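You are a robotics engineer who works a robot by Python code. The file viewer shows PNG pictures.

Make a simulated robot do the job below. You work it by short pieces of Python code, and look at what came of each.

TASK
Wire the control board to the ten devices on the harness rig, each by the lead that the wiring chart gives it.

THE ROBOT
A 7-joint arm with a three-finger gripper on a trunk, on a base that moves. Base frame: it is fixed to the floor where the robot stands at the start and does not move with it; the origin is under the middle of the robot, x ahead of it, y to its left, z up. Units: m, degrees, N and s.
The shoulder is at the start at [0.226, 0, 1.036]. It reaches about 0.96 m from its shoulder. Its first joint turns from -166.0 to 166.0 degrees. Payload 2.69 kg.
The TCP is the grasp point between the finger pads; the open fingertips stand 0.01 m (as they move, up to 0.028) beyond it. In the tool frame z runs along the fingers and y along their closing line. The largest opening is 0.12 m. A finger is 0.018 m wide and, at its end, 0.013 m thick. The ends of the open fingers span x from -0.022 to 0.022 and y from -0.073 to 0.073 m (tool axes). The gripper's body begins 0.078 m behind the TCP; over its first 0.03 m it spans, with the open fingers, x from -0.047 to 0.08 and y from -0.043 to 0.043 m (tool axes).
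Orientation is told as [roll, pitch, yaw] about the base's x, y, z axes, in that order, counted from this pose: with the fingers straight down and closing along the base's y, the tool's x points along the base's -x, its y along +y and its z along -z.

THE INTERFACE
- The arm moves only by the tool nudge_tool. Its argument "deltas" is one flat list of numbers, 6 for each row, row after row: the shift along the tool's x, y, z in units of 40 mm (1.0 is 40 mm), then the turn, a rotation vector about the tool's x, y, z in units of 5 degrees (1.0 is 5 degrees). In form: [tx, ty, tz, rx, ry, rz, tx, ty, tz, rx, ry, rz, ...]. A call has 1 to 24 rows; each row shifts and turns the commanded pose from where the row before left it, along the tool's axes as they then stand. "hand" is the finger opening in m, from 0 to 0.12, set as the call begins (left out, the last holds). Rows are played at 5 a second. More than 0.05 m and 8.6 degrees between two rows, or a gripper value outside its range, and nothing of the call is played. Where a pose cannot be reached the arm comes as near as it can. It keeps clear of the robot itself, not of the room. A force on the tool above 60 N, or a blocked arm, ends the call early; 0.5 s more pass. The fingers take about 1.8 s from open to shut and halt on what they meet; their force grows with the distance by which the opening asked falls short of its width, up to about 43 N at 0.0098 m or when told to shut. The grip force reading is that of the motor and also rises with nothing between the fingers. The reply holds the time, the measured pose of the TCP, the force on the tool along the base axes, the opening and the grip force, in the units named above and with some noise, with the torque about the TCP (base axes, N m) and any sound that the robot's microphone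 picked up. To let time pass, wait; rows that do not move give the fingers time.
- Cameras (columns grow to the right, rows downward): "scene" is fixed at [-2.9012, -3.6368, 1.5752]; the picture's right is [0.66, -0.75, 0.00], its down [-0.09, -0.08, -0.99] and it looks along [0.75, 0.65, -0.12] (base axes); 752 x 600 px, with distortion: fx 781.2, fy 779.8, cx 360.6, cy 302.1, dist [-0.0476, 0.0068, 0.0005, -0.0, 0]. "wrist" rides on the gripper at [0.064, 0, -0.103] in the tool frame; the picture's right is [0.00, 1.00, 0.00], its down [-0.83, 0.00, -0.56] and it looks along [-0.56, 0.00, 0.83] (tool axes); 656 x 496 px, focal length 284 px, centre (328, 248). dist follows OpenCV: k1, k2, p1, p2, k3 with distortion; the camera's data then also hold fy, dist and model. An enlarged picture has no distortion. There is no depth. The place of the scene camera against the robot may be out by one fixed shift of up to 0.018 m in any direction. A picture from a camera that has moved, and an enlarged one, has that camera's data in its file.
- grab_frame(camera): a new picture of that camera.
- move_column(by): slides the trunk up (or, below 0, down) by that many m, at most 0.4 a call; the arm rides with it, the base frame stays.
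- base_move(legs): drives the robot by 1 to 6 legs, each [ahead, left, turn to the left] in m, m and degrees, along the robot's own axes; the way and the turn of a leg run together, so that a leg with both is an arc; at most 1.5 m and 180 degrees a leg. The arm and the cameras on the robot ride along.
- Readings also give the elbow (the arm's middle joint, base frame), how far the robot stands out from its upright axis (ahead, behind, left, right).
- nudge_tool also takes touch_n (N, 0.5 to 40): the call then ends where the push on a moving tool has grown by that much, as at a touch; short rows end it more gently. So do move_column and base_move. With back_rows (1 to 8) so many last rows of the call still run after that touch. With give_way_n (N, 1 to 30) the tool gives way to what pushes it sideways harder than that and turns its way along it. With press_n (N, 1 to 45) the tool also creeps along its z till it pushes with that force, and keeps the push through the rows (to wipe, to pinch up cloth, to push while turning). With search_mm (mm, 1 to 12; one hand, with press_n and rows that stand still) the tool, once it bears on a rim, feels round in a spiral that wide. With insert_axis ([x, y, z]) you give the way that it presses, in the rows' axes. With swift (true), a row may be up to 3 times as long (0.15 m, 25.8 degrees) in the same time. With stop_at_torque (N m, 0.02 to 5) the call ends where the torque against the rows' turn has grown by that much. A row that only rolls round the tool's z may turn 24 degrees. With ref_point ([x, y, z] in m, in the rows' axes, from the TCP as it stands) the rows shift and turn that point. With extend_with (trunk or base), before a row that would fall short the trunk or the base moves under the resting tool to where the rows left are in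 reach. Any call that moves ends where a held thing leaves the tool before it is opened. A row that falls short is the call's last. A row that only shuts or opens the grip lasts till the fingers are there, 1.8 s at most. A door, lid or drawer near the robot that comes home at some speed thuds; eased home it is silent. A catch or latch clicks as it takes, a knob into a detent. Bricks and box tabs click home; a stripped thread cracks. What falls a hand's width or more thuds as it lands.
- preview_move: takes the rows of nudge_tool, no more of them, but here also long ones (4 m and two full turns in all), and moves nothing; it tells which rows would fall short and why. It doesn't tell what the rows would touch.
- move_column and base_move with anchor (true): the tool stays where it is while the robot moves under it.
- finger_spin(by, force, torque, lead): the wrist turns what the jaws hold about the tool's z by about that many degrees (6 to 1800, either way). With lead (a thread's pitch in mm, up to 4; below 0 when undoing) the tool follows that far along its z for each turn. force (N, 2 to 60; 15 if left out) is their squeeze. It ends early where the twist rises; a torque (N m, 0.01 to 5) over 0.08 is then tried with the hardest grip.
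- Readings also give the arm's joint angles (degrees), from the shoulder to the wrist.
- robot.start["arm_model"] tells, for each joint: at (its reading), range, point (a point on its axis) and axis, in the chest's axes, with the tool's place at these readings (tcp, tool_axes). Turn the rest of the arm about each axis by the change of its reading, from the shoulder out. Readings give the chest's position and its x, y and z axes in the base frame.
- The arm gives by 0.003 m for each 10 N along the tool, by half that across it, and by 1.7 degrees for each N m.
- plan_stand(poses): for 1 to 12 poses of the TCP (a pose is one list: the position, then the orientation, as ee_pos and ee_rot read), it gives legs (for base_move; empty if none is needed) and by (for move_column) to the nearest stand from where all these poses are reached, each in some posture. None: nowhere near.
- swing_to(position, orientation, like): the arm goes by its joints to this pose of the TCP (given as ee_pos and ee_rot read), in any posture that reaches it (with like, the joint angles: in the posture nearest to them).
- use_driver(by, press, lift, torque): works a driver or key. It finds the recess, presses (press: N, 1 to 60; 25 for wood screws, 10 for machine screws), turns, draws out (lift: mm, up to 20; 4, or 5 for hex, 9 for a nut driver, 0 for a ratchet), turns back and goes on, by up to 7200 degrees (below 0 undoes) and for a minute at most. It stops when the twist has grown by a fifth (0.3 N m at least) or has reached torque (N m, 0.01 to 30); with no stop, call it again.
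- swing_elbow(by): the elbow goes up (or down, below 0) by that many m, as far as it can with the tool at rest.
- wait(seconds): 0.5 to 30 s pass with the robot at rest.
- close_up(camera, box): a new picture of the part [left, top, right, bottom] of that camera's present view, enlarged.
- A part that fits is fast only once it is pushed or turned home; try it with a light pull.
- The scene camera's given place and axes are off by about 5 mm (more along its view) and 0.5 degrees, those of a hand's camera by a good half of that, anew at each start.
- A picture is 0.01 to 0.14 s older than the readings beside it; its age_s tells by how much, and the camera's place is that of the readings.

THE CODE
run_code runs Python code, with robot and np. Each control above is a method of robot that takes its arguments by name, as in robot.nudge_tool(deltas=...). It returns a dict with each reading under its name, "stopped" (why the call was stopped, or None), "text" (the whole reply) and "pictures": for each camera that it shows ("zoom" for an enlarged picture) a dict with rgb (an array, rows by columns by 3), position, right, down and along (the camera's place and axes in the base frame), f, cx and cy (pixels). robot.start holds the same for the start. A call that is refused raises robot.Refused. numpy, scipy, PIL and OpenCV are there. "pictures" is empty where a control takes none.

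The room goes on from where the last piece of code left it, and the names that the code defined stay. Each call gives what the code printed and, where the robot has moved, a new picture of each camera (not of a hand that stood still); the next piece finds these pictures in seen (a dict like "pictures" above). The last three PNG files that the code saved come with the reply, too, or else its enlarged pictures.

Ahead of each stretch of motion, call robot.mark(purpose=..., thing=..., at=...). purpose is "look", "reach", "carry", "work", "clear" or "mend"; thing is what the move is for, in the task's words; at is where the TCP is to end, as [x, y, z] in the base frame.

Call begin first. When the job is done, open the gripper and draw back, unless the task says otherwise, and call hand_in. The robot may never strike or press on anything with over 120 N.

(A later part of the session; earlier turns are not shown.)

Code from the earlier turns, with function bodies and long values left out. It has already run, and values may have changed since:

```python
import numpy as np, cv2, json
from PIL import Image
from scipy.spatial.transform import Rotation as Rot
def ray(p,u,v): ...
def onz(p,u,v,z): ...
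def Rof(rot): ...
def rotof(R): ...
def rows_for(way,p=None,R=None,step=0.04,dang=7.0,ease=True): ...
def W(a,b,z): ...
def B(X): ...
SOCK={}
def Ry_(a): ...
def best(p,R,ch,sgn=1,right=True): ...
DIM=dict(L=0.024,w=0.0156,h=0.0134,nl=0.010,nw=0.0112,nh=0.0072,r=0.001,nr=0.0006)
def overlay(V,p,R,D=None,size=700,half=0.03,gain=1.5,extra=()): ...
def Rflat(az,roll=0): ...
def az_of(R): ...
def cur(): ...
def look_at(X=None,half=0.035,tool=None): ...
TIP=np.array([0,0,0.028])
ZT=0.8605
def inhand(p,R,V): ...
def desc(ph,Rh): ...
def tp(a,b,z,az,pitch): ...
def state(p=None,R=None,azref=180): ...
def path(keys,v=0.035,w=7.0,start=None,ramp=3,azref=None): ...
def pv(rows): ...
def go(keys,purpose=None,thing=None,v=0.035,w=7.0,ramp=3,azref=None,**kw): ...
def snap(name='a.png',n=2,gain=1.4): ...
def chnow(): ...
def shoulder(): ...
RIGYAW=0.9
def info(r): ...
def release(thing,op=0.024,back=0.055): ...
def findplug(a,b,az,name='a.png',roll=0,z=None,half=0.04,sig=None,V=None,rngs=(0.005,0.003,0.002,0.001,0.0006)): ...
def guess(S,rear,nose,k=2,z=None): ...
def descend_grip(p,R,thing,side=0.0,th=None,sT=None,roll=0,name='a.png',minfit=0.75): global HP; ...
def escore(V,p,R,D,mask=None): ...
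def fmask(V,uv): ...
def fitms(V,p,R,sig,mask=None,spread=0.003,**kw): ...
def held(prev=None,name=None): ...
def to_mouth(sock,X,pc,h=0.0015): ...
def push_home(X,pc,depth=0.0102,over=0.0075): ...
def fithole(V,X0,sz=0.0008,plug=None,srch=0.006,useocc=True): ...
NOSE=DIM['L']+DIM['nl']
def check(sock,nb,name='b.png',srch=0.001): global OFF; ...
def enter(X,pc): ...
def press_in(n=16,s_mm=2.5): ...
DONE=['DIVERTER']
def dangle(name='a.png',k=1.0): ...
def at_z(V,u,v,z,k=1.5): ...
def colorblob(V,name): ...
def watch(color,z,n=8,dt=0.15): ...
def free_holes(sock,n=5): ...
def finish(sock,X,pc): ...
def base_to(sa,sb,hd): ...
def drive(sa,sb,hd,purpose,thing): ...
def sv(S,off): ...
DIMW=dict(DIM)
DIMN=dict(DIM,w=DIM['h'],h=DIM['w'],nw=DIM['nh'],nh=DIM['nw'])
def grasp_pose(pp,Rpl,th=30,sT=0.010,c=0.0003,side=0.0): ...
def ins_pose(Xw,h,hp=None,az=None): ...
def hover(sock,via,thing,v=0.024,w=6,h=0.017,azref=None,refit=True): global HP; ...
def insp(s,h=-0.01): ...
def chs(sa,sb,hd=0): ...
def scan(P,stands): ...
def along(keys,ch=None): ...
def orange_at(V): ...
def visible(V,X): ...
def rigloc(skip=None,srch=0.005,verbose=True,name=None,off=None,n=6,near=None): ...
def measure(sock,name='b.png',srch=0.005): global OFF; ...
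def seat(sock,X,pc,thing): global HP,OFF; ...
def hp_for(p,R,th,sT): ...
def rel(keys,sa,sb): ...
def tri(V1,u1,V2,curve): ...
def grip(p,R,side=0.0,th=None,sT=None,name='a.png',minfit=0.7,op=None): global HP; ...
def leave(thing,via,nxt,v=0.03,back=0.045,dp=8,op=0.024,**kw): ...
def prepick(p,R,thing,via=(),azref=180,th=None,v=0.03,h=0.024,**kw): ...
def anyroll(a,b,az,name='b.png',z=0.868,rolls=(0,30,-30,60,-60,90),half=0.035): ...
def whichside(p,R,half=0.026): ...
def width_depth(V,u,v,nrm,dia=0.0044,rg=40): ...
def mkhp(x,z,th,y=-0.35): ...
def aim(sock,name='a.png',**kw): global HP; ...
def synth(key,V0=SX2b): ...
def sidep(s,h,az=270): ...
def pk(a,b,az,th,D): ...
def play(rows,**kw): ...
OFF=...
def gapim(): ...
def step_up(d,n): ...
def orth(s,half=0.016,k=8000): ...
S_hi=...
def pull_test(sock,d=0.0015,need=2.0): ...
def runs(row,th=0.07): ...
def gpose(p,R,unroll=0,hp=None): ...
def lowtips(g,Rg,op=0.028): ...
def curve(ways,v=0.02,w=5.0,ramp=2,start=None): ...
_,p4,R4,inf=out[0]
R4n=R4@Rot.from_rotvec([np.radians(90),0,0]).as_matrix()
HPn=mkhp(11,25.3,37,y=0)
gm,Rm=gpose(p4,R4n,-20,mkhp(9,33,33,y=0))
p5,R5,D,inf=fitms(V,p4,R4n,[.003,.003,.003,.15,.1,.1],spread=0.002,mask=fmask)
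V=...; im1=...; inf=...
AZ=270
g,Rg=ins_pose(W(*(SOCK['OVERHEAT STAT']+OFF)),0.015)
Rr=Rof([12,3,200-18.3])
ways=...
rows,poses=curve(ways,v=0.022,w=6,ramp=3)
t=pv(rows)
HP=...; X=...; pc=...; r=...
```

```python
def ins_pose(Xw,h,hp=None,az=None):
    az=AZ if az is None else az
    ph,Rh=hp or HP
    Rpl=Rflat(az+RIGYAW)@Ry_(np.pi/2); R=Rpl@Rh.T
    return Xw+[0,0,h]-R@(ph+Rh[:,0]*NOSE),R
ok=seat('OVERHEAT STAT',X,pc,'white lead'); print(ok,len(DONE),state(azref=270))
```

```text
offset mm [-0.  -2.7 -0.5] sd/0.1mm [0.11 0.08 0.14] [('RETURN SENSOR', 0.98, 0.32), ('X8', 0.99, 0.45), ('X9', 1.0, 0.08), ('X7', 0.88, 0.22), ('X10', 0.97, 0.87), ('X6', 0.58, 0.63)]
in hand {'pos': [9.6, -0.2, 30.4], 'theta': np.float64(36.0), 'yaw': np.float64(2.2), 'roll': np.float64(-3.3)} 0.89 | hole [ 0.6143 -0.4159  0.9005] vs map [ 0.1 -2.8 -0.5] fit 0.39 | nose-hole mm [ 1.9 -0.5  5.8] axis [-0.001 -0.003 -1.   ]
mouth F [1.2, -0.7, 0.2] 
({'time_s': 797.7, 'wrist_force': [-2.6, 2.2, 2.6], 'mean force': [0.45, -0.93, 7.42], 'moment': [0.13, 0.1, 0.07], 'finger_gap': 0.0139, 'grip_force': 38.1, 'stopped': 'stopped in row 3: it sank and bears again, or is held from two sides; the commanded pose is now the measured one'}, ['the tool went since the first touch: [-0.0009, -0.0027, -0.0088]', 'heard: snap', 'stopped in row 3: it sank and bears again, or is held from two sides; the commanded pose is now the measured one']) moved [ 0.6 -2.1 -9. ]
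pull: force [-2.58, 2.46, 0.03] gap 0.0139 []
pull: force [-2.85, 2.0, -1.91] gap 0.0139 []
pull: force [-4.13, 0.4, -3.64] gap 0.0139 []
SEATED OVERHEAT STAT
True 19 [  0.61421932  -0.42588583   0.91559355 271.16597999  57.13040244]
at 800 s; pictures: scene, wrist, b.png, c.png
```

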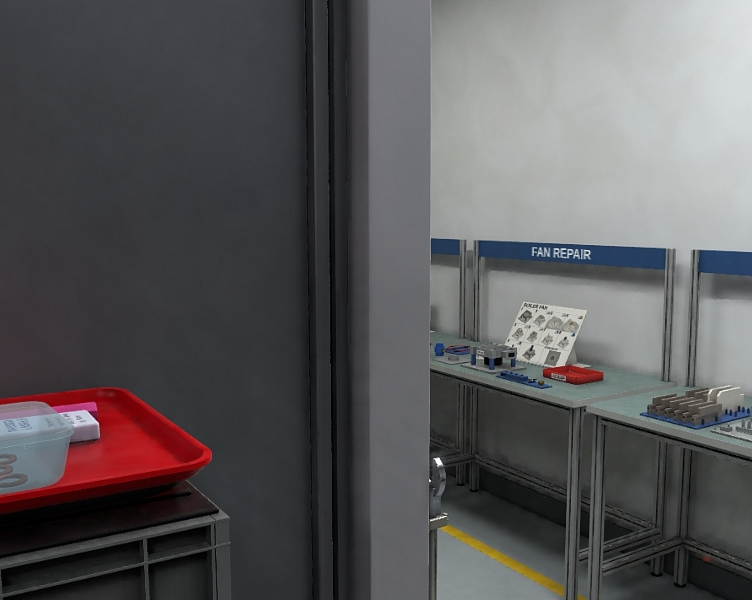

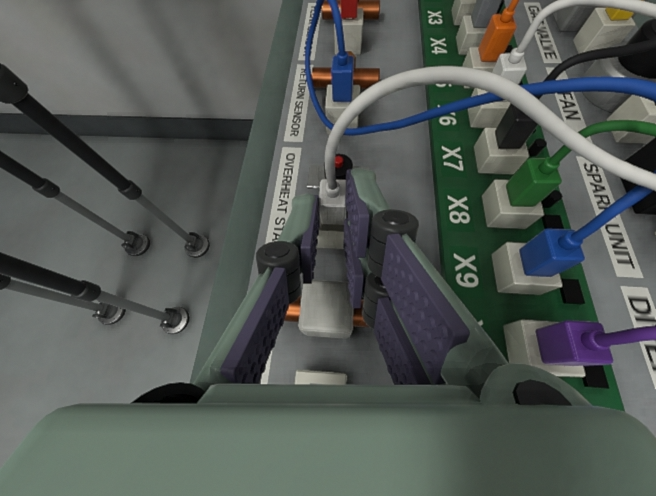

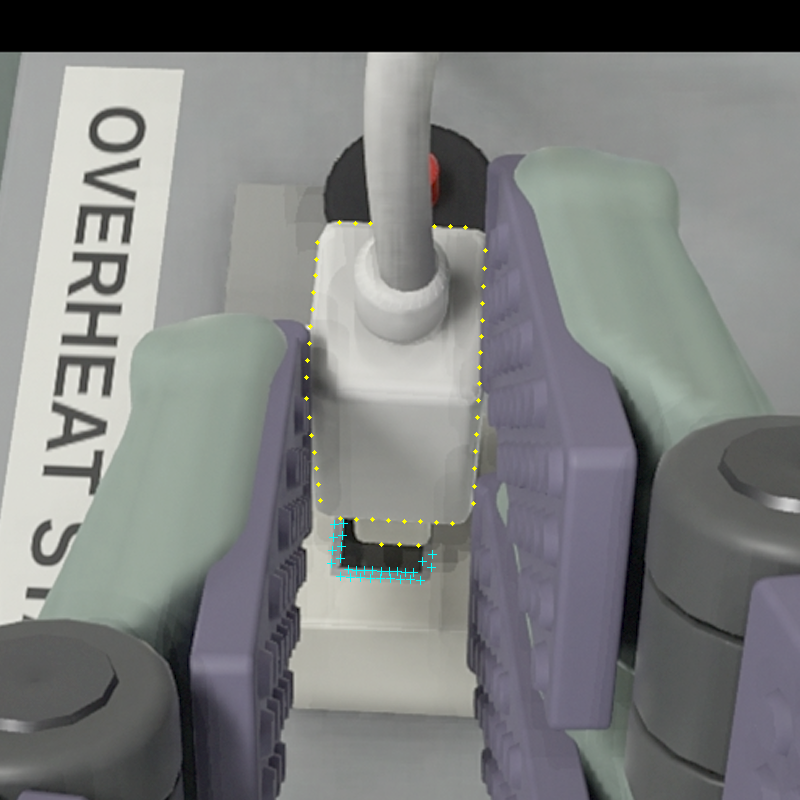

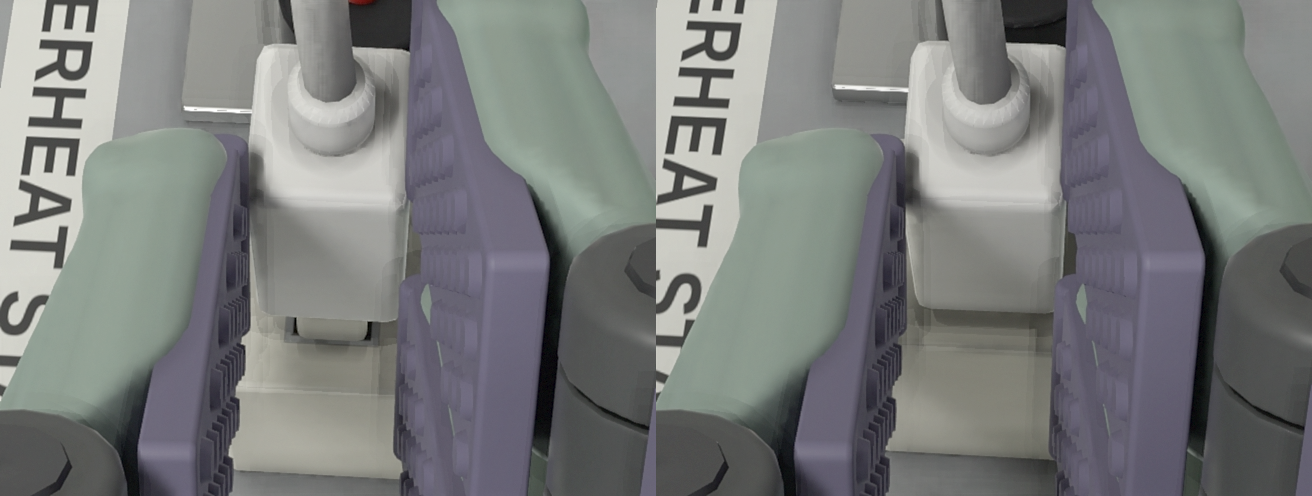

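```python
p,R=cur(); k0=state(p-R[:,2]*0.04+[0,0,0.006],R,270); k0[4]-=3
ways=[(p-R[:,2]*0.04+[0,0,0.006],R),tp(0.612,-0.53,0.99,248,48),tp(0.635,-0.60,1.03,218,34)]
rows,poses=curve(ways,v=0.03,w=6,ramp=3); t=pv(rows); print(len(rows),t,[round(float(best(*q,chnow())[0])) for q in ways])
if t.startswith('every'):
    release('white lead',op=0.025); rows,poses=curve(ways,v=0.03,w=6,ramp=3)
    robot.mark(purpose='reach',thing='green lead, second plug',at=ways[-1][0].round(4).tolist()); r=play(rows); print(info(r),r['joint angles'])
    S=snap('a.png',2)
```

```text
15 every row is in reach [9, 19, 19]
({'time_s': 804.8, 'wrist_force': [-0.1, 0.9, 0.3], 'moment': [-0.02, 0.04, 0.0], 'finger_gap': 0.0247, 'grip_force': 0.1}, []) [84.3, 104.2, -75.4, 67.5, -55.7, 86.2, -47.9]
at 805 s; pictures: scene, wrist, a.png
```

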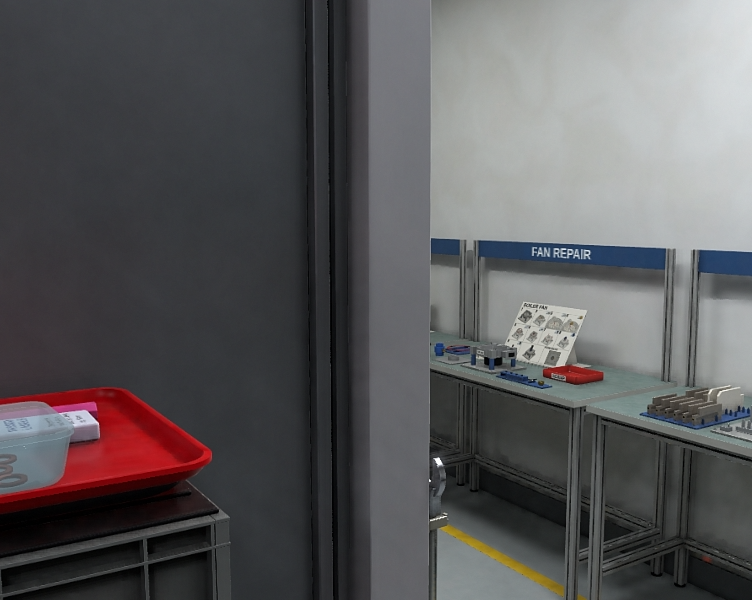

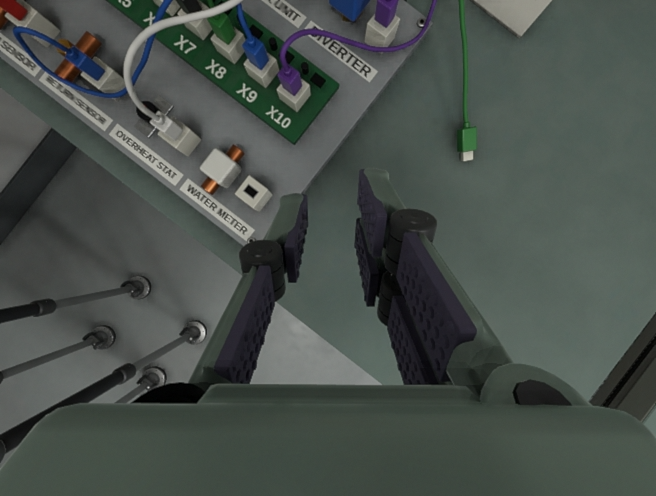

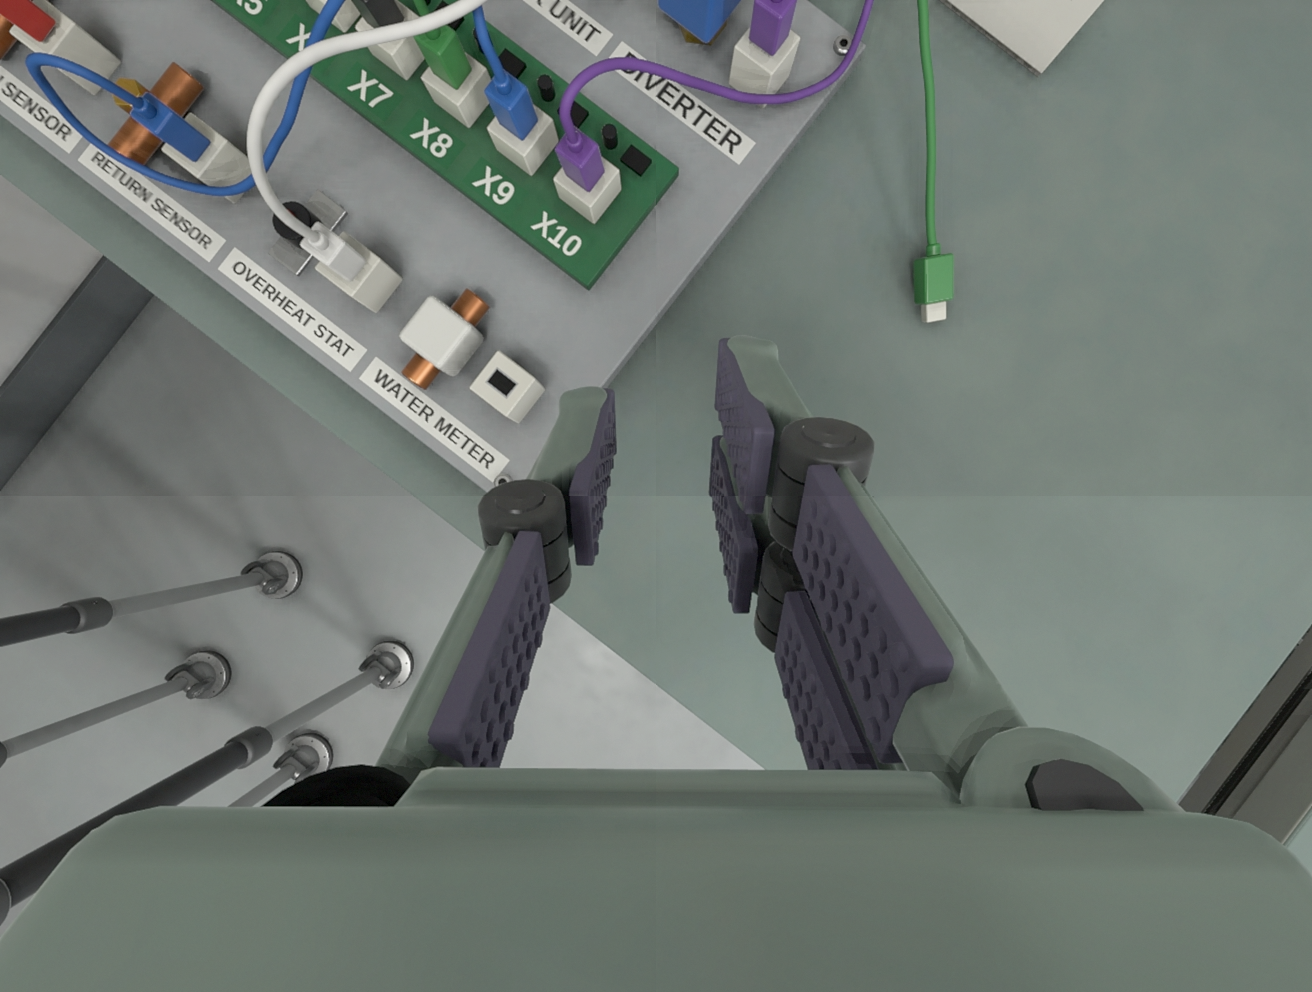

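```python
pGr,RGr,V=anyroll(*guess(S,(934,256),(933,318),k=1),name='b.png')
print('chart corner',B(onz(S,1041,72,ZT)).round(3),B(onz(S,945,0,ZT)).round(3),B(onz(S,1104,0,ZT)).round(3))
print('cable',[B(onz(S,u,v,z)).round(3) for (u,v,z) in ((931,150,0.88),(925,60,0.90),(921,0,0.92))])
print('chart in S_hi',B(onz(S_hi,1022,443,ZT)).round(3))
```

```text
plug [ 0.8114 -0.6477  0.873 ] az -137.6 slope -9.0 roll 54.5 0.97 1.0
chart corner [ 0.94  -0.632  0.86 ] [ 0.939 -0.565  0.86 ] [ 0.995 -0.635  0.86 ]
cable [array([ 0.851, -0.611,  0.88 ]), array([ 0.869, -0.581,  0.9  ]), array([ 0.871, -0.565,  0.92 ])]
chart in S_hi [ 0.944 -0.637  0.86 ]
at 805 s; pictures: b.png
```

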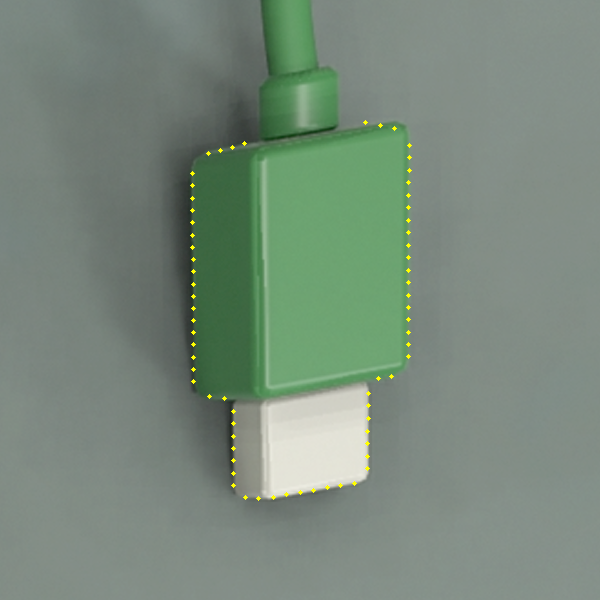

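```python
def onb(V,u,v,b):
    d=B(ray(V,u,v)); c=B(V['position']); return c+d*(b-c[1])/d[1]
top=onb(S_hi,1172,172,-0.638); print('chart top right',top.round(3)); sl=(top[0]-0.94)/(top[2]-ZT); print('lean',np.degrees(np.arctan(sl)))
DIM.update(DIMN); RGn=RGr@Rot.from_rotvec([np.radians(-90),0,0]).as_matrix(); print(np.degrees(np.arctan2(RGn[2,1],RGn[2,2])))
body=np.array([[x,y,z] for x in (0.08,-0.047) for y in (-0.043,0,0.043) for z in (-0.078,-0.115)]+[[0.05*np.cos(t),0.05*np.sin(t),z] for t in np.radians(np.arange(0,360,30)) for z in (-0.16,-0.22)])
def chartgap(g,Rg):
    Pb=np.array([B(g+Rg@q) for q in body]); d=(0.94+sl*(Pb[:,2]-ZT)-Pb[:,0])/np.hypot(1,sl); e=np.maximum(0,-0.637-Pb[:,1]); dd=np.where(d>0,np.hypot(d,e),np.where(e>0,e,d)); i=np.argmin(dd); return round(float(dd[i]),3),Pb[i].round(3)
for th in (37,33):
  for u in (5,12,20,35):
    g,Rg=gpose(pGr,RGn,u,mkhp(11,25.3,th,y=0)); print(th,u,rotof(Rg).round(),'chart',chartgap(g,Rg),'lowest tip',lowtips(g,Rg,0.028)[:,2].min(),[round(float(best(g,Rg,chs(*st))[0])) for st in ((0.25,-0.28),(0.3,-0.3),(0.28,-0.4),(0.25,-0.5),(0.3,-0.5))])
```

```text
chart top right [ 1.097 -0.638  1.121]
lean 31.028133492012834
-35.53079352848868
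37 5 [ -33.  -23. -137.] chart (0.022, array([ 0.958, -0.613,  0.933])) lowest tip 0.853 [-99, -99, -99, -99, 1]
37 12 [ -26.  -25. -141.] chart (0.031, array([ 0.953, -0.61 ,  0.942])) lowest tip 0.855 [-99, -99, -1, -3, 2]
37 20 [ -17.  -27. -146.] chart (0.04, array([ 0.929, -0.611,  0.919])) lowest tip 0.859 [-99, 5, 3, 3, 2]
37 35 [  -1.  -28. -156.] chart (0.052, array([ 0.921, -0.606,  0.931])) lowest tip 0.865 [10, 7, 5, 5, 3]
33 5 [ -32.  -19. -139.] chart (0.027, array([ 0.956, -0.621,  0.941])) lowest tip 0.854 [-99, -99, -99, -99, 1]
33 12 [ -25.  -21. -142.] chart (0.037, array([ 0.951, -0.617,  0.95 ])) lowest tip 0.856 [-99, -99, 2, 0, 3]
33 20 [ -17.  -23. -147.] chart (0.045, array([ 0.927, -0.616,  0.926])) lowest tip 0.859 [-99, 6, 5, 4, 4]
33 35 [  -1.  -24. -156.] chart (0.059, array([ 0.918, -0.609,  0.939])) lowest tip 0.866 [10, 7, 7, 6, 5]
at 805 s; pictures: none, as the robot has not moved
```

```python
r=drive(0.26,-0.29,0,'reach','green lead, second plug')
S=snap('c.png',2)
pG_=pGr.copy(); pG_[2]=ZT+0.009; RGf=Rflat(az_of(RGr))
hp,(g,Rg)=hp_for(pG_,RGf,36,0.0105); k=state(g,Rg,220); print(k,chartgap(g,Rg),chartgap(g+[0,0,0.03],Rg))
keys=[(0.79,-0.662,0.975,221,-5),(k[0],k[1],k[2]+0.03,k[3],k[4])]
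along(keys+[tuple(k.round(3))]); rows,poses=path(keys,0.025,7,azref=220); print(min(chartgap(*q)[0] for q in poses))
r=go(keys,'reach','green lead, second plug',v=0.025,azref=220,hand=0.028)
S=snap('a.png',2)
```

```text
base [-0.0591, -0.2791, -18.5] t 806.4 shoulder [ 0.257 -0.287  1.034] tip [  0.7616  -0.6563   1.0329 217.7317  34.2346] 
[  0.8035935   -0.6547448    0.87381028 222.37535648 -36.        ] (0.038, array([ 0.926, -0.601,  0.913])) (0.054, array([ 0.926, -0.601,  0.943]))
(0.79, -0.662, 0.975, 221, -5) 6 [58, 107, -86, 47, -83, 107, -51]
(np.float64(0.8035934957369764), np.float64(-0.6547447951976351), np.float64(0.9038102755504345), np.float64(222.3753564807784), np.float64(-35.999999999999986)) 7 [32, 106, -130, 27, -78, 108, -58]
(np.float64(0.804), np.float64(-0.655), np.float64(0.874), np.float64(222.375), np.float64(-36.0)) 9 [33, 104, -130, 30, -78, 106, -56]
0.054
13 rows; t 809.3 tip [  0.8042  -0.6535   0.9064 222.3601 -36.0436] F [0.8, 0.4, 0.0] gap 0.0276 0.1 q [33.2, 102.9, -116.4, 26.6, -90.7, 111.6, -57.9]  []
at 809 s; pictures: scene, wrist, c.png, a.png
```

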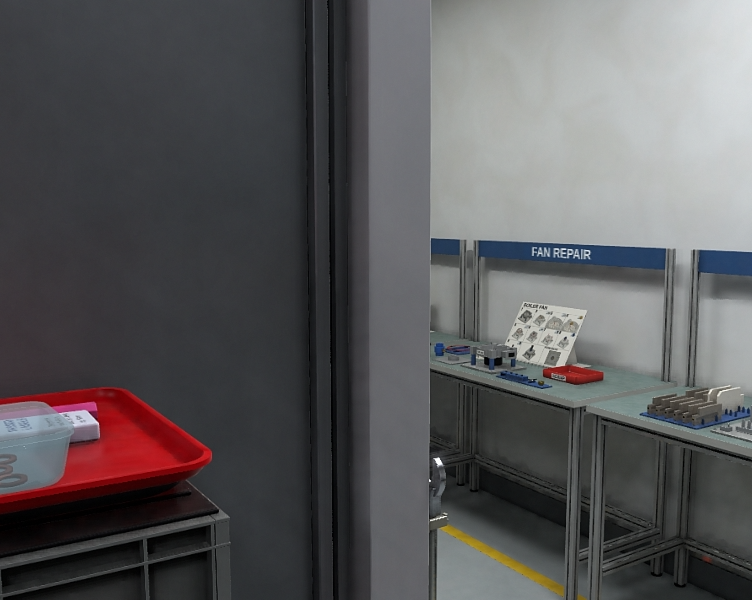

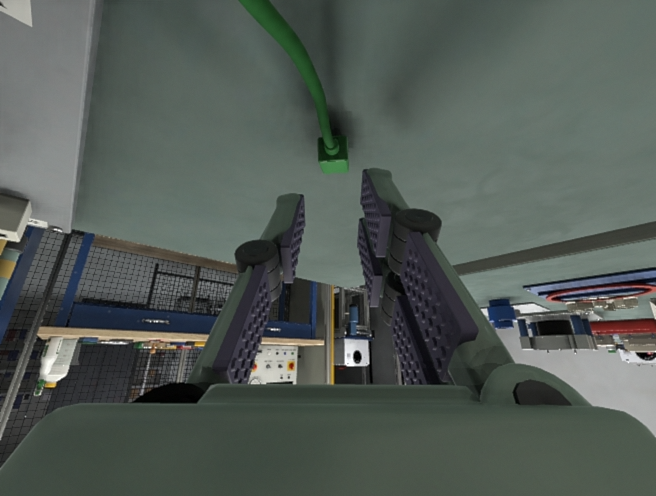

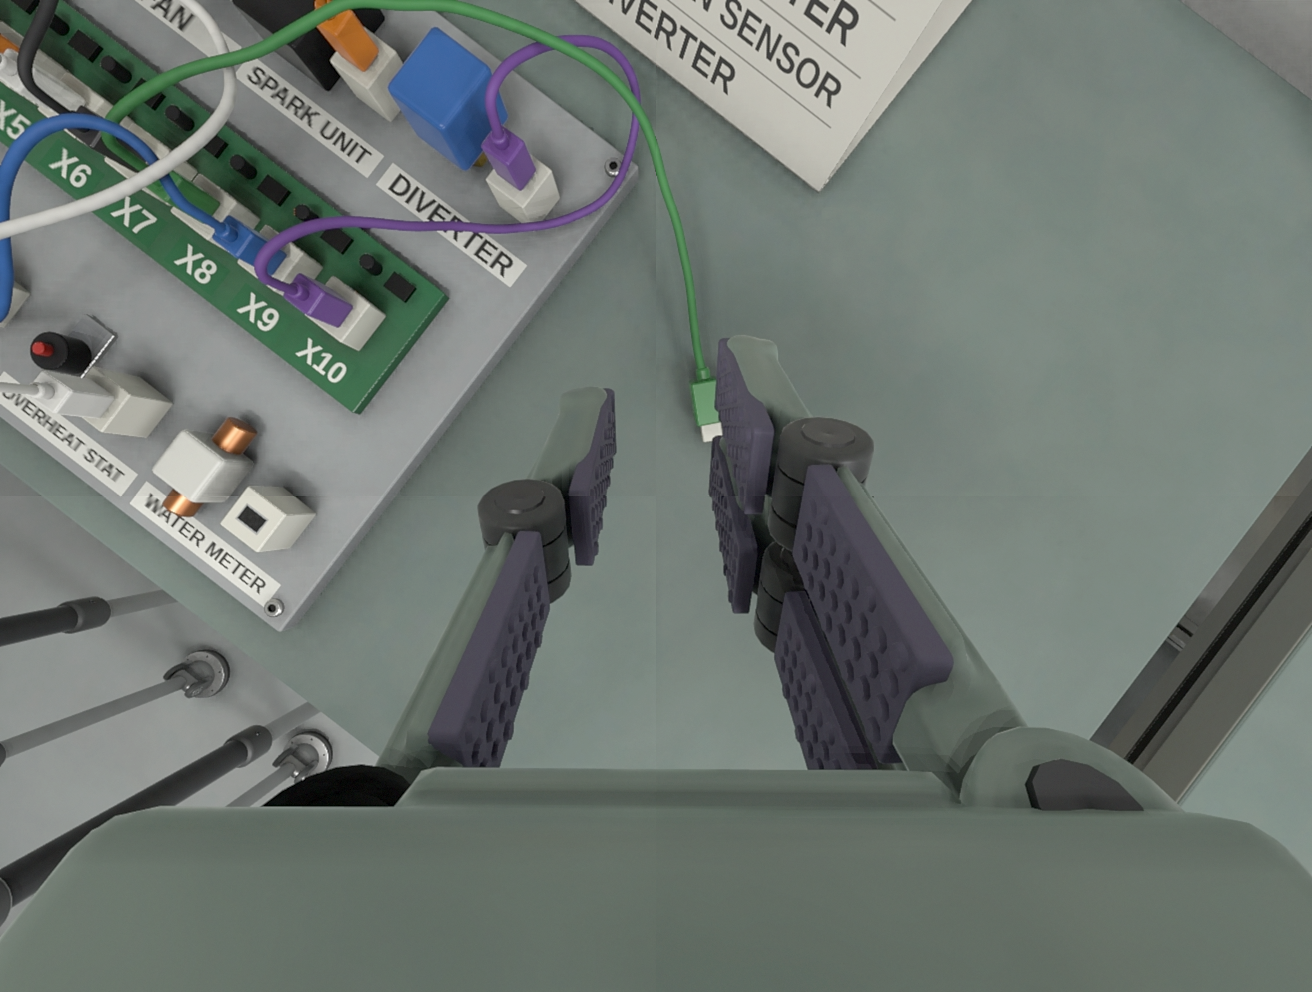

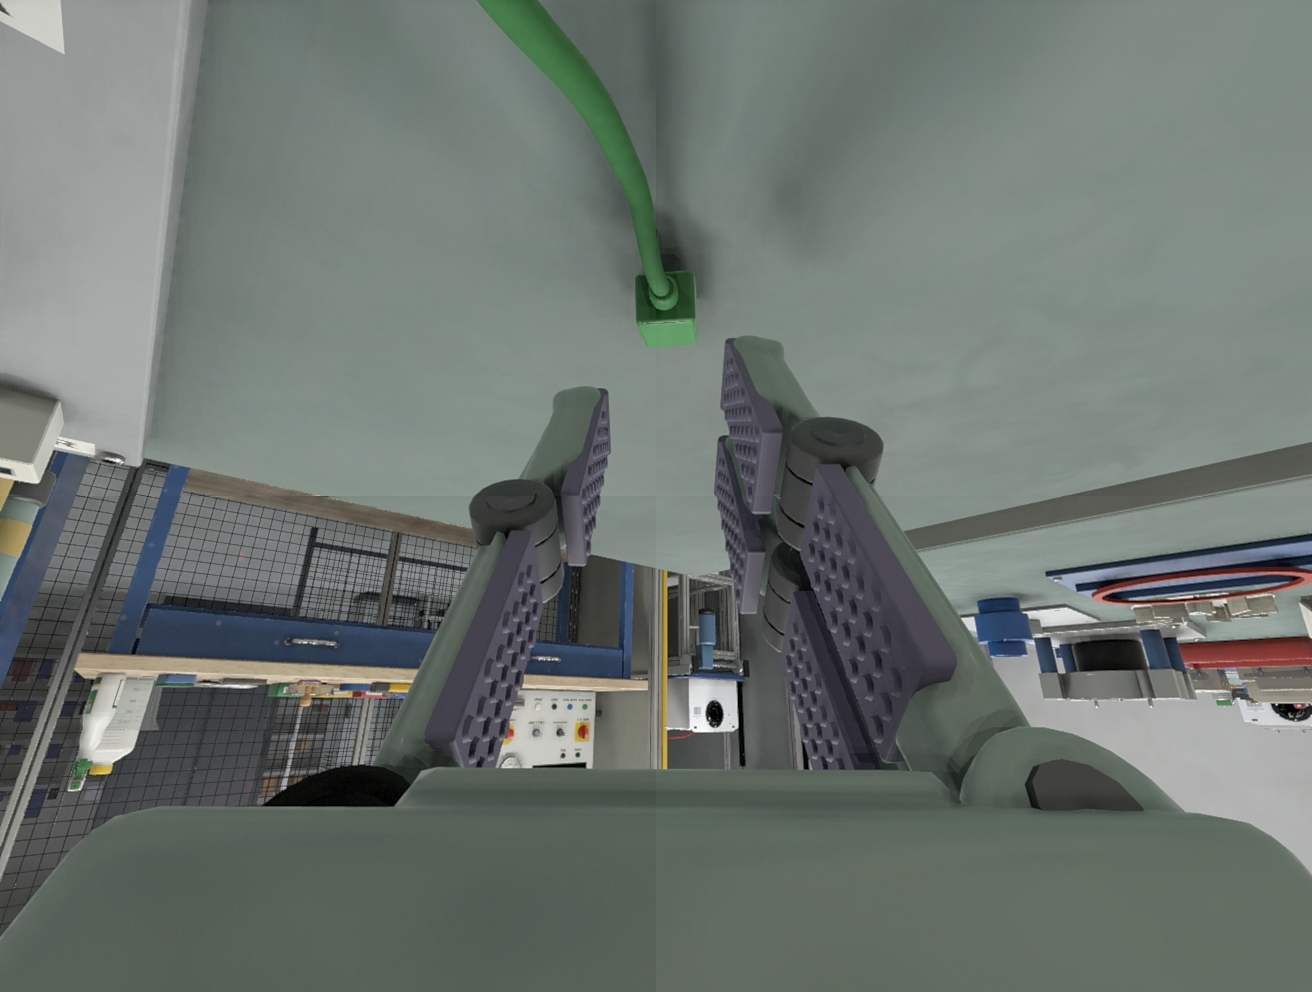

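```python
DIM.update(DIMW)
def anypose(p0,az,rolls=(0,),slopes=(0,-12,-24),tool=None,name='b.png'):
    V=look_at(p0+Rflat(az)[:,0]*0.01,0.028); out=[]
    for ro in rolls:
        for s_ in slopes:
            R0=Rflat(az)@Ry_(np.radians(-s_))@Rot.from_rotvec([np.radians(ro),0,0]).as_matrix()
            d=p0-V['position']; z=ZT+0.008+0.026*np.sin(np.radians(-s_))*0.9; pp=V['position']+d*(z-V['position'][2])/d[2]
            try: p_,R_,D,inf=fitms(V,pp,R0,[.004,.004,.004,.25,.2,.2],spread=0.003,mask=fmask); out.append((inf['score']+inf['inl'],p_,R_,inf))
            except Exception as e: pass
    out.sort(key=lambda x:-x[0])
    for sc,p_,R_,inf in out[:4]: print(B(p_).round(4),'az',az_of(R_).round(1),'slope',np.degrees(np.arcsin(R_[2,0])).round(1),'roll',np.degrees(np.arctan2(R_[2,1],R_[2,2])).round(1),round(inf['inl'],2),round(inf['score'],2),desc(*inhand(p_,R_,V))['pos'])
    _,p_,R_,inf=out[0]; Image.fromarray(overlay(V,p_,R_,size=700,gain=1.7)).save(name); return p_,R_,V
pg,Rgp,V=anypose(onz(S,665,297,0.875),222,rolls=(0,90))
```

```text
[ 0.8103 -0.6473  0.8731] az -131.9 slope -18.6 roll -0.9 0.97 0.94 [26.6, -0.4, 49.9]
[ 0.8123 -0.6457  0.8754] az -131.7 slope -19.1 roll -0.2 1.0 0.91 [27.3, -0.3, 46.5]
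[ 0.812  -0.6459  0.8751] az -131.9 slope -18.9 roll -0.3 0.91 0.91 [27.2, -0.3, 47.0]
[ 0.816  -0.6434  0.8812] az -137.1 slope -28.7 roll 88.1 0.94 0.67 [27.4, 0.5, 39.2]
at 809 s; pictures: b.png
```

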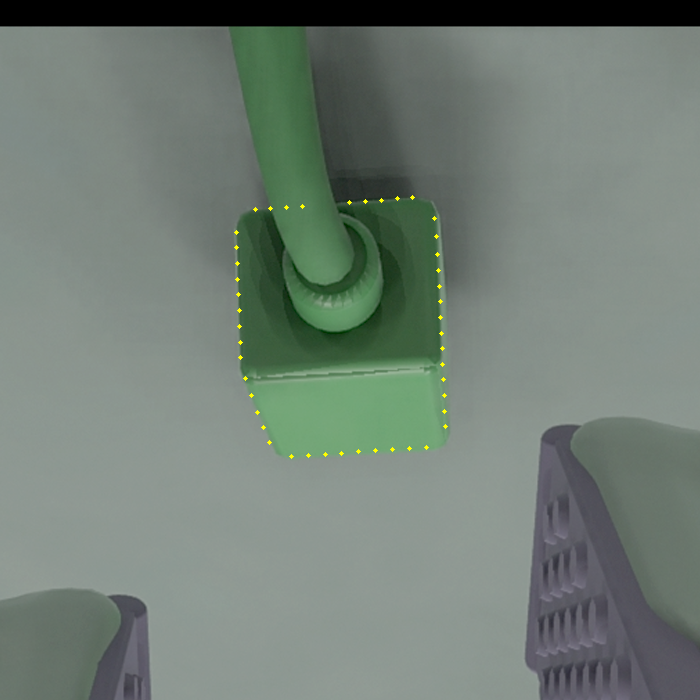

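```python
HPg=mkhp(11,25.2,36,y=0)
pg=pg+(V['position']-pg)/np.linalg.norm(V['position']-pg)*0.002
g,Rg=gpose(pg,Rgp,0,HPg); print(rotof(Rg).round(1),chartgap(g,Rg),lowtips(g,Rg)[:,2].min(),best(g,Rg,chnow())[0])
rows,poses=curve([(g-Rg[:,2]*0.009,Rg)],v=0.008,w=4,start=V['pose']); t=pv(rows); print(len(rows),t)
r=play(rows); print(info(r))
pg2,Rg2,V=anypose(pg,az_of(Rgp),rolls=(0,25),slopes=(-8,-20)); print(desc(*inhand(pg2,Rg2,V)))
```

```text
[  -0.9  -17.4 -149.7] (0.074, array([ 0.909, -0.603,  0.952])) 0.868 11.12587518742562
7 every row is in reach
({'time_s': 811.8, 'wrist_force': [0.1, 0.0, -0.9], 'moment': [-0.04, -0.02, 0.0], 'finger_gap': 0.0276, 'grip_force': 0.1}, [])
[ 0.8107 -0.646   0.8741] az -131.2 slope -19.4 roll 0.8 1.0 0.99 [11.2, 0.7, 32.0]
[ 0.8106 -0.6461  0.8739] az -131.3 slope -19.2 roll 0.1 1.0 0.99 [11.1, 0.6, 32.3]
[ 0.8105 -0.6462  0.8738] az -131.3 slope -19.1 roll 0.1 1.0 0.99 [11.1, 0.6, 32.3]
[ 0.8114 -0.6457  0.8754] az -130.6 slope -20.0 roll 4.8 0.82 0.83 [11.5, 0.9, 30.5]
{'pos': [11.2, 0.7, 32.0], 'theta': np.float64(36.8), 'yaw': np.float64(0.6), 'roll': np.float64(-1.3)}
at 812 s; pictures: scene, wrist, b.png
```

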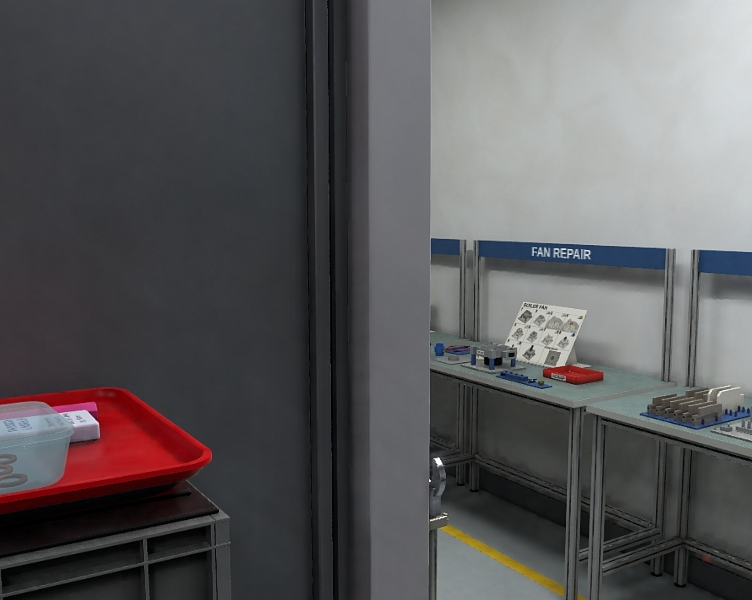

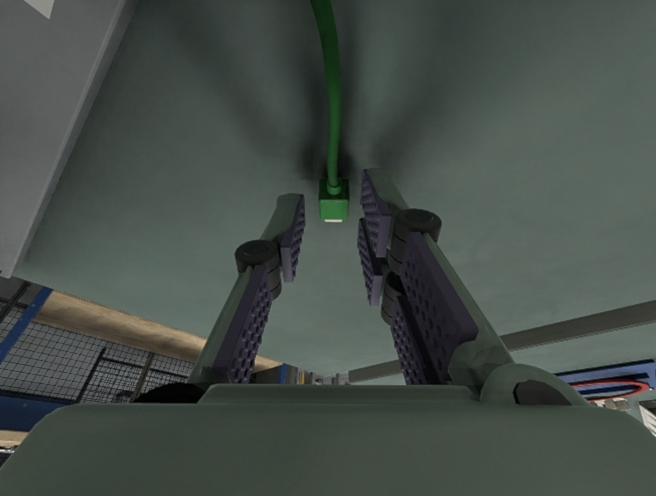

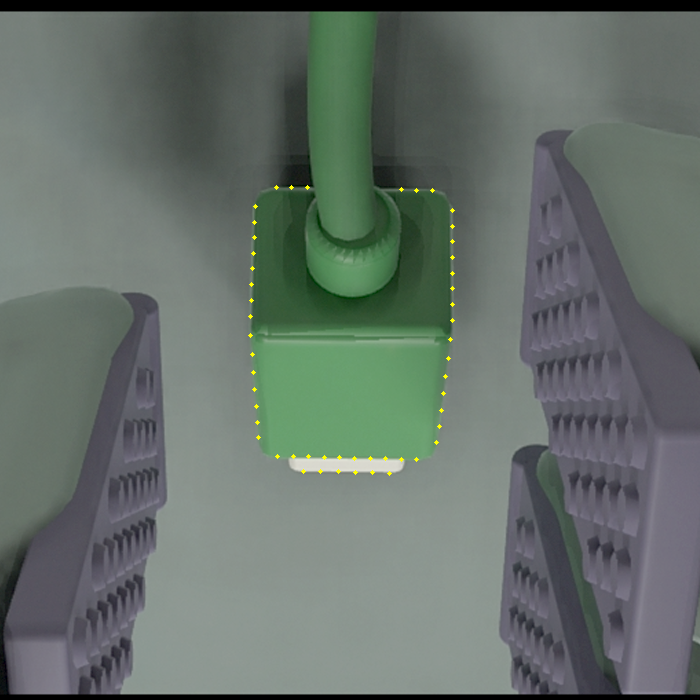

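```python
Rc=V['pose'][1]; g=pg2-Rc@np.array([0.0112,0,0.0245])
r=play(np.vstack([rows_for([(g,Rc,0.002)],*V['pose']),np.zeros((1,6))]),touch_n=2.5); print(info(r))
V=look_at(tool=[0.004,0,0.028],half=0.028); p6,R6,D,inf=fitms(V,pg2,Rg2,[.002,.002,.002,.1,.1,.1],spread=0.002,mask=fmask)
h=inhand(p6,R6,V); d=desc(*h); print(d,inf['inl'],inf['score']); Image.fromarray(overlay(V,p6,R6,size=600)).save('b.png')
if inf['inl']>0.8 and d['pos'][2]<26.8 and abs(d['roll'])<7 and abs(d['pos'][1])<2.5:
    r=play(np.zeros((1,6)),hand=0.004); print(info(r)); HP=mkhp(d['pos'][0],d['pos'][2],d['theta']); HP=held(name='c.png')
print(state(azref=228))
```

```text
({'time_s': 813.1, 'wrist_force': [-0.1, 0.3, 0.3], 'moment': [0.01, -0.01, -0.01], 'finger_gap': 0.0276, 'grip_force': 0.0}, [])
{'pos': [11.5, -1.0, 25.0], 'theta': np.float64(36.7), 'yaw': np.float64(0.6), 'roll': np.float64(-1.1)} 1.0 0.9860520958900452
({'time_s': 814.1, 'wrist_force': [0.2, 0.4, -0.3], 'mean force': [-0.04, 0.09, 0.32], 'moment': [-0.01, 0.03, -0.02], 'finger_gap': 0.016, 'grip_force': 41.4}, [])
in hand {'pos': [11.7, -0.4, 24.2], 'theta': np.float64(36.6), 'yaw': np.float64(0.8), 'roll': np.float64(0.5)} 0.98 0.95
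[  0.80501417  -0.65601161   0.87478701 228.6179698  -17.40487103]
at 814 s; pictures: scene, wrist, b.png, c.png
```

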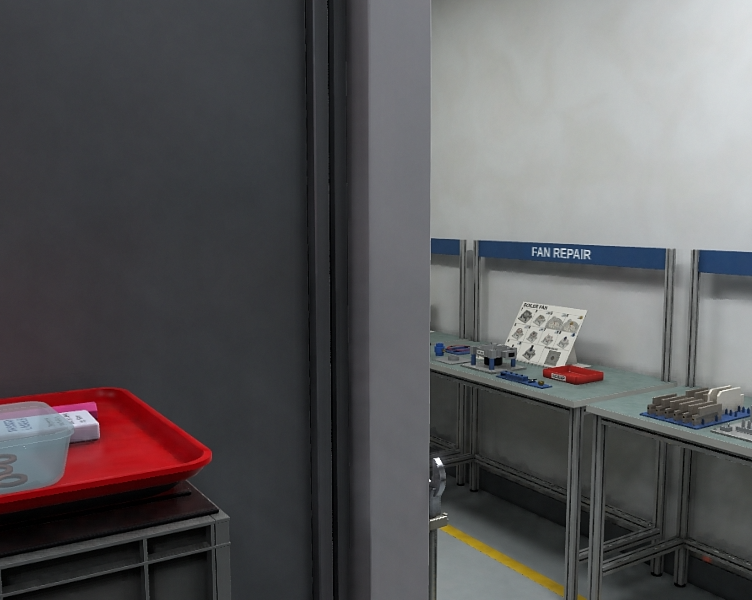

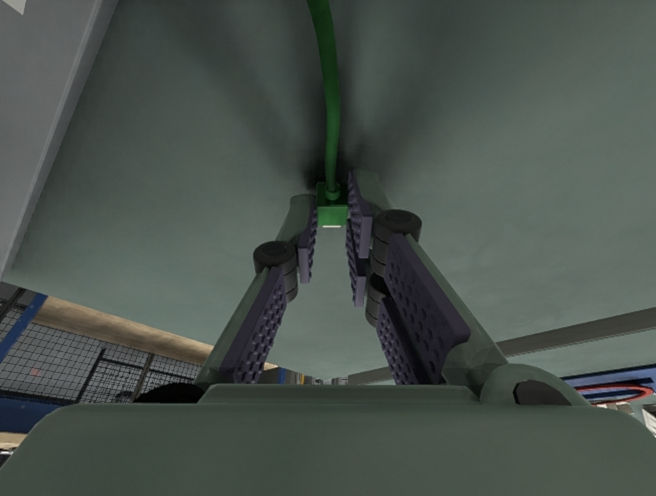

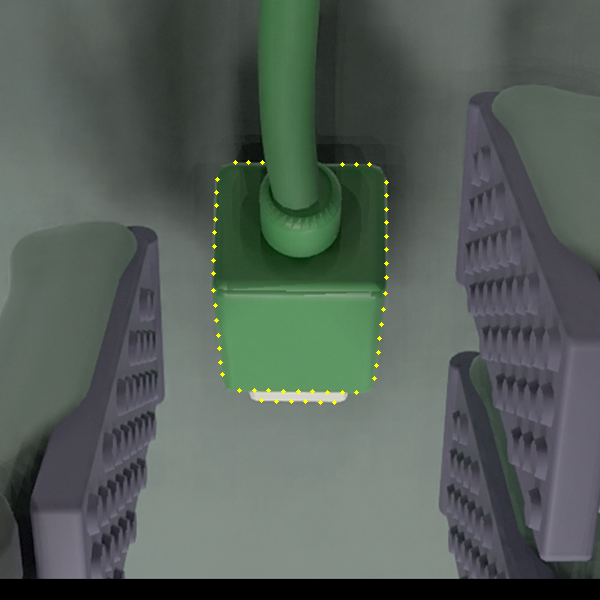

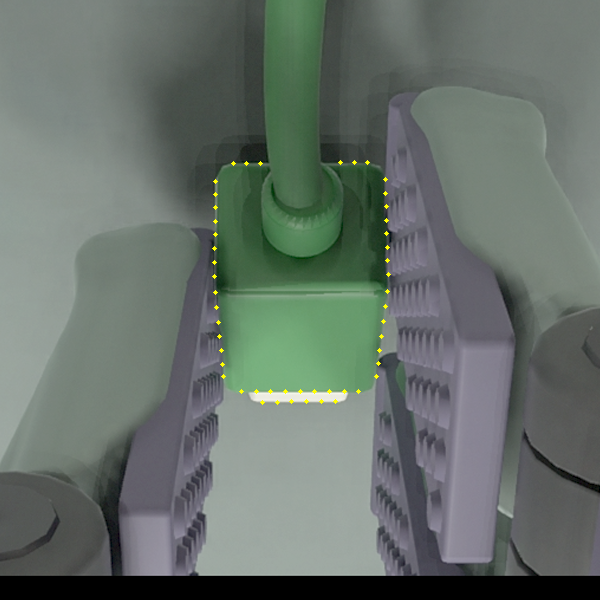

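```python
AZ=180; DIM.update(DIMW)
keys=[(0.803,-0.652,0.92,226,-8),(0.80,-0.62,1.025,215,22),(0.76,-0.585,1.065,198,44),(0.715,-0.56,1.03,186,52)]
along(keys)
g,Rg=ins_pose(W(*(SOCK['WATER METER']+OFF)),0.015)
for st in [(0.16,-0.25),(0.17,-0.24),(0.15,-0.26)]: print(st,best(g,Rg,chs(*st))[0].round(),best(*ins_pose(W(*(SOCK['WATER METER']+OFF)),-0.012),chs(*st))[0].round())
r=go(keys,'carry','green lead',v=0.026,w=6,azref=228)
if r is not None and not r['stopped']:
    r=drive(0.155,-0.25,0,'carry','green lead')
    S=snap('a.png',2)
```

```text
(0.803, -0.652, 0.92, 226, -8) 10 [57, 102, -87, 51, -89, 105, -52]
(0.8, -0.62, 1.025, 215, 22) 14 [71, 99, -64, 64, -79, 100, -36]
(0.76, -0.585, 1.065, 198, 44) 27 [87, 86, -51, 97, -83, 85, -8]
(0.715, -0.56, 1.03, 186, 52) 26 [104, 84, -60, 121, -89, 67, 11]
(0.16, -0.25) 16.0 16.0
(0.17, -0.24) 16.0 16.0
(0.15, -0.26) 16.0 16.0
17 rows; t 818.1 tip [  0.7132  -0.561    1.0283 186.202   52.0473] F [0.1, 0.4, 0.9] gap 0.016 42.9 q [113.2, 106.0, -73.3, 120.7, -72.9, 43.7, 6.6]  []
base [-0.1495, -0.2181, -18.2] t 819.5 shoulder [ 0.153 -0.253  1.034] tip [  0.611   -0.5254   1.0277 185.9519  52.0119]
at 820 s; pictures: scene, wrist, a.png
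```

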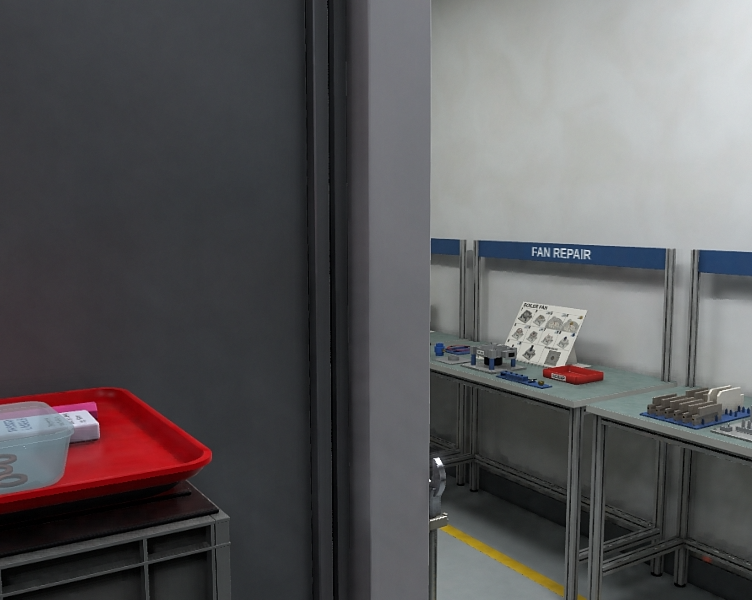

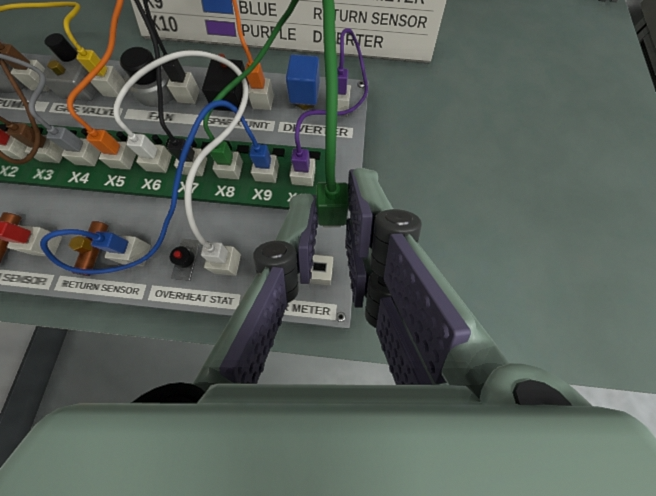

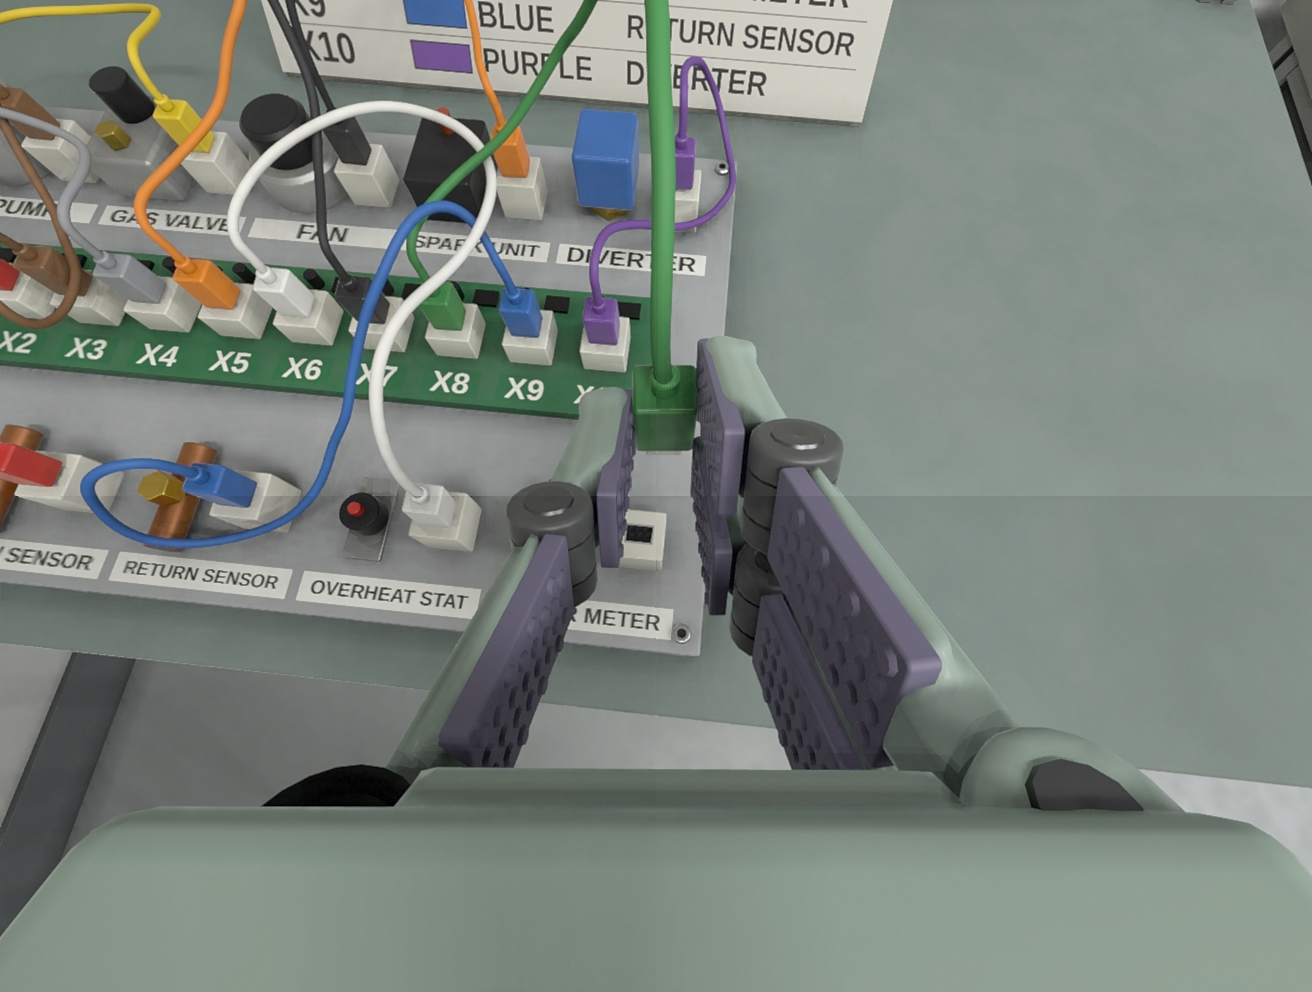

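```python
r=hover('WATER METER',[],'green lead',v=0.02,azref=183,refit=True)
if r is not None and not r['stopped']:
    HP=held(name='c.png'); S=snap('a.png',2); X,pc=measure('WATER METER')
```

```text
in hand {'pos': [11.2, -0.3, 25.3], 'theta': np.float64(36.4), 'yaw': np.float64(0.5), 'roll': np.float64(0.8)} 1.0 0.89
7 rows; t 822.0 tip [  0.6123  -0.5151   0.9414 179.618   53.5575] F [0.7, 0.1, 0.3] gap 0.016 43.5 q [112.9, 104.5, -85.1, 130.7, -102.3, 35.1, 33.3]  []
in hand {'pos': [11.4, -0.3, 25.0], 'theta': np.float64(36.3), 'yaw': np.float64(0.4), 'roll': np.float64(0.9)} 0.96 0.93
offset mm [-1.3 -4.7 -1.7] sd/0.1mm [0.26 0.09 0.22] [('X10', 1.0, 0.11), ('X9', 1.0, 0.2), ('X8', 0.99, 0.14), ('X6', 0.92, 0.09)]
in hand {'pos': [11.3, -0.4, 25.2], 'theta': np.float64(36.2), 'yaw': np.float64(0.7), 'roll': np.float64(0.7)} 1.0 | hole [ 0.6142 -0.5152  0.8993] vs map [-1.6 -4.5 -1.7] fit 1.0 | nose-hole mm [ 2.4  0.1 19.5] axis [-0.004 -0.014 -1.   ]
at 822 s; pictures: scene, wrist, c.png, a.png, b.png
```

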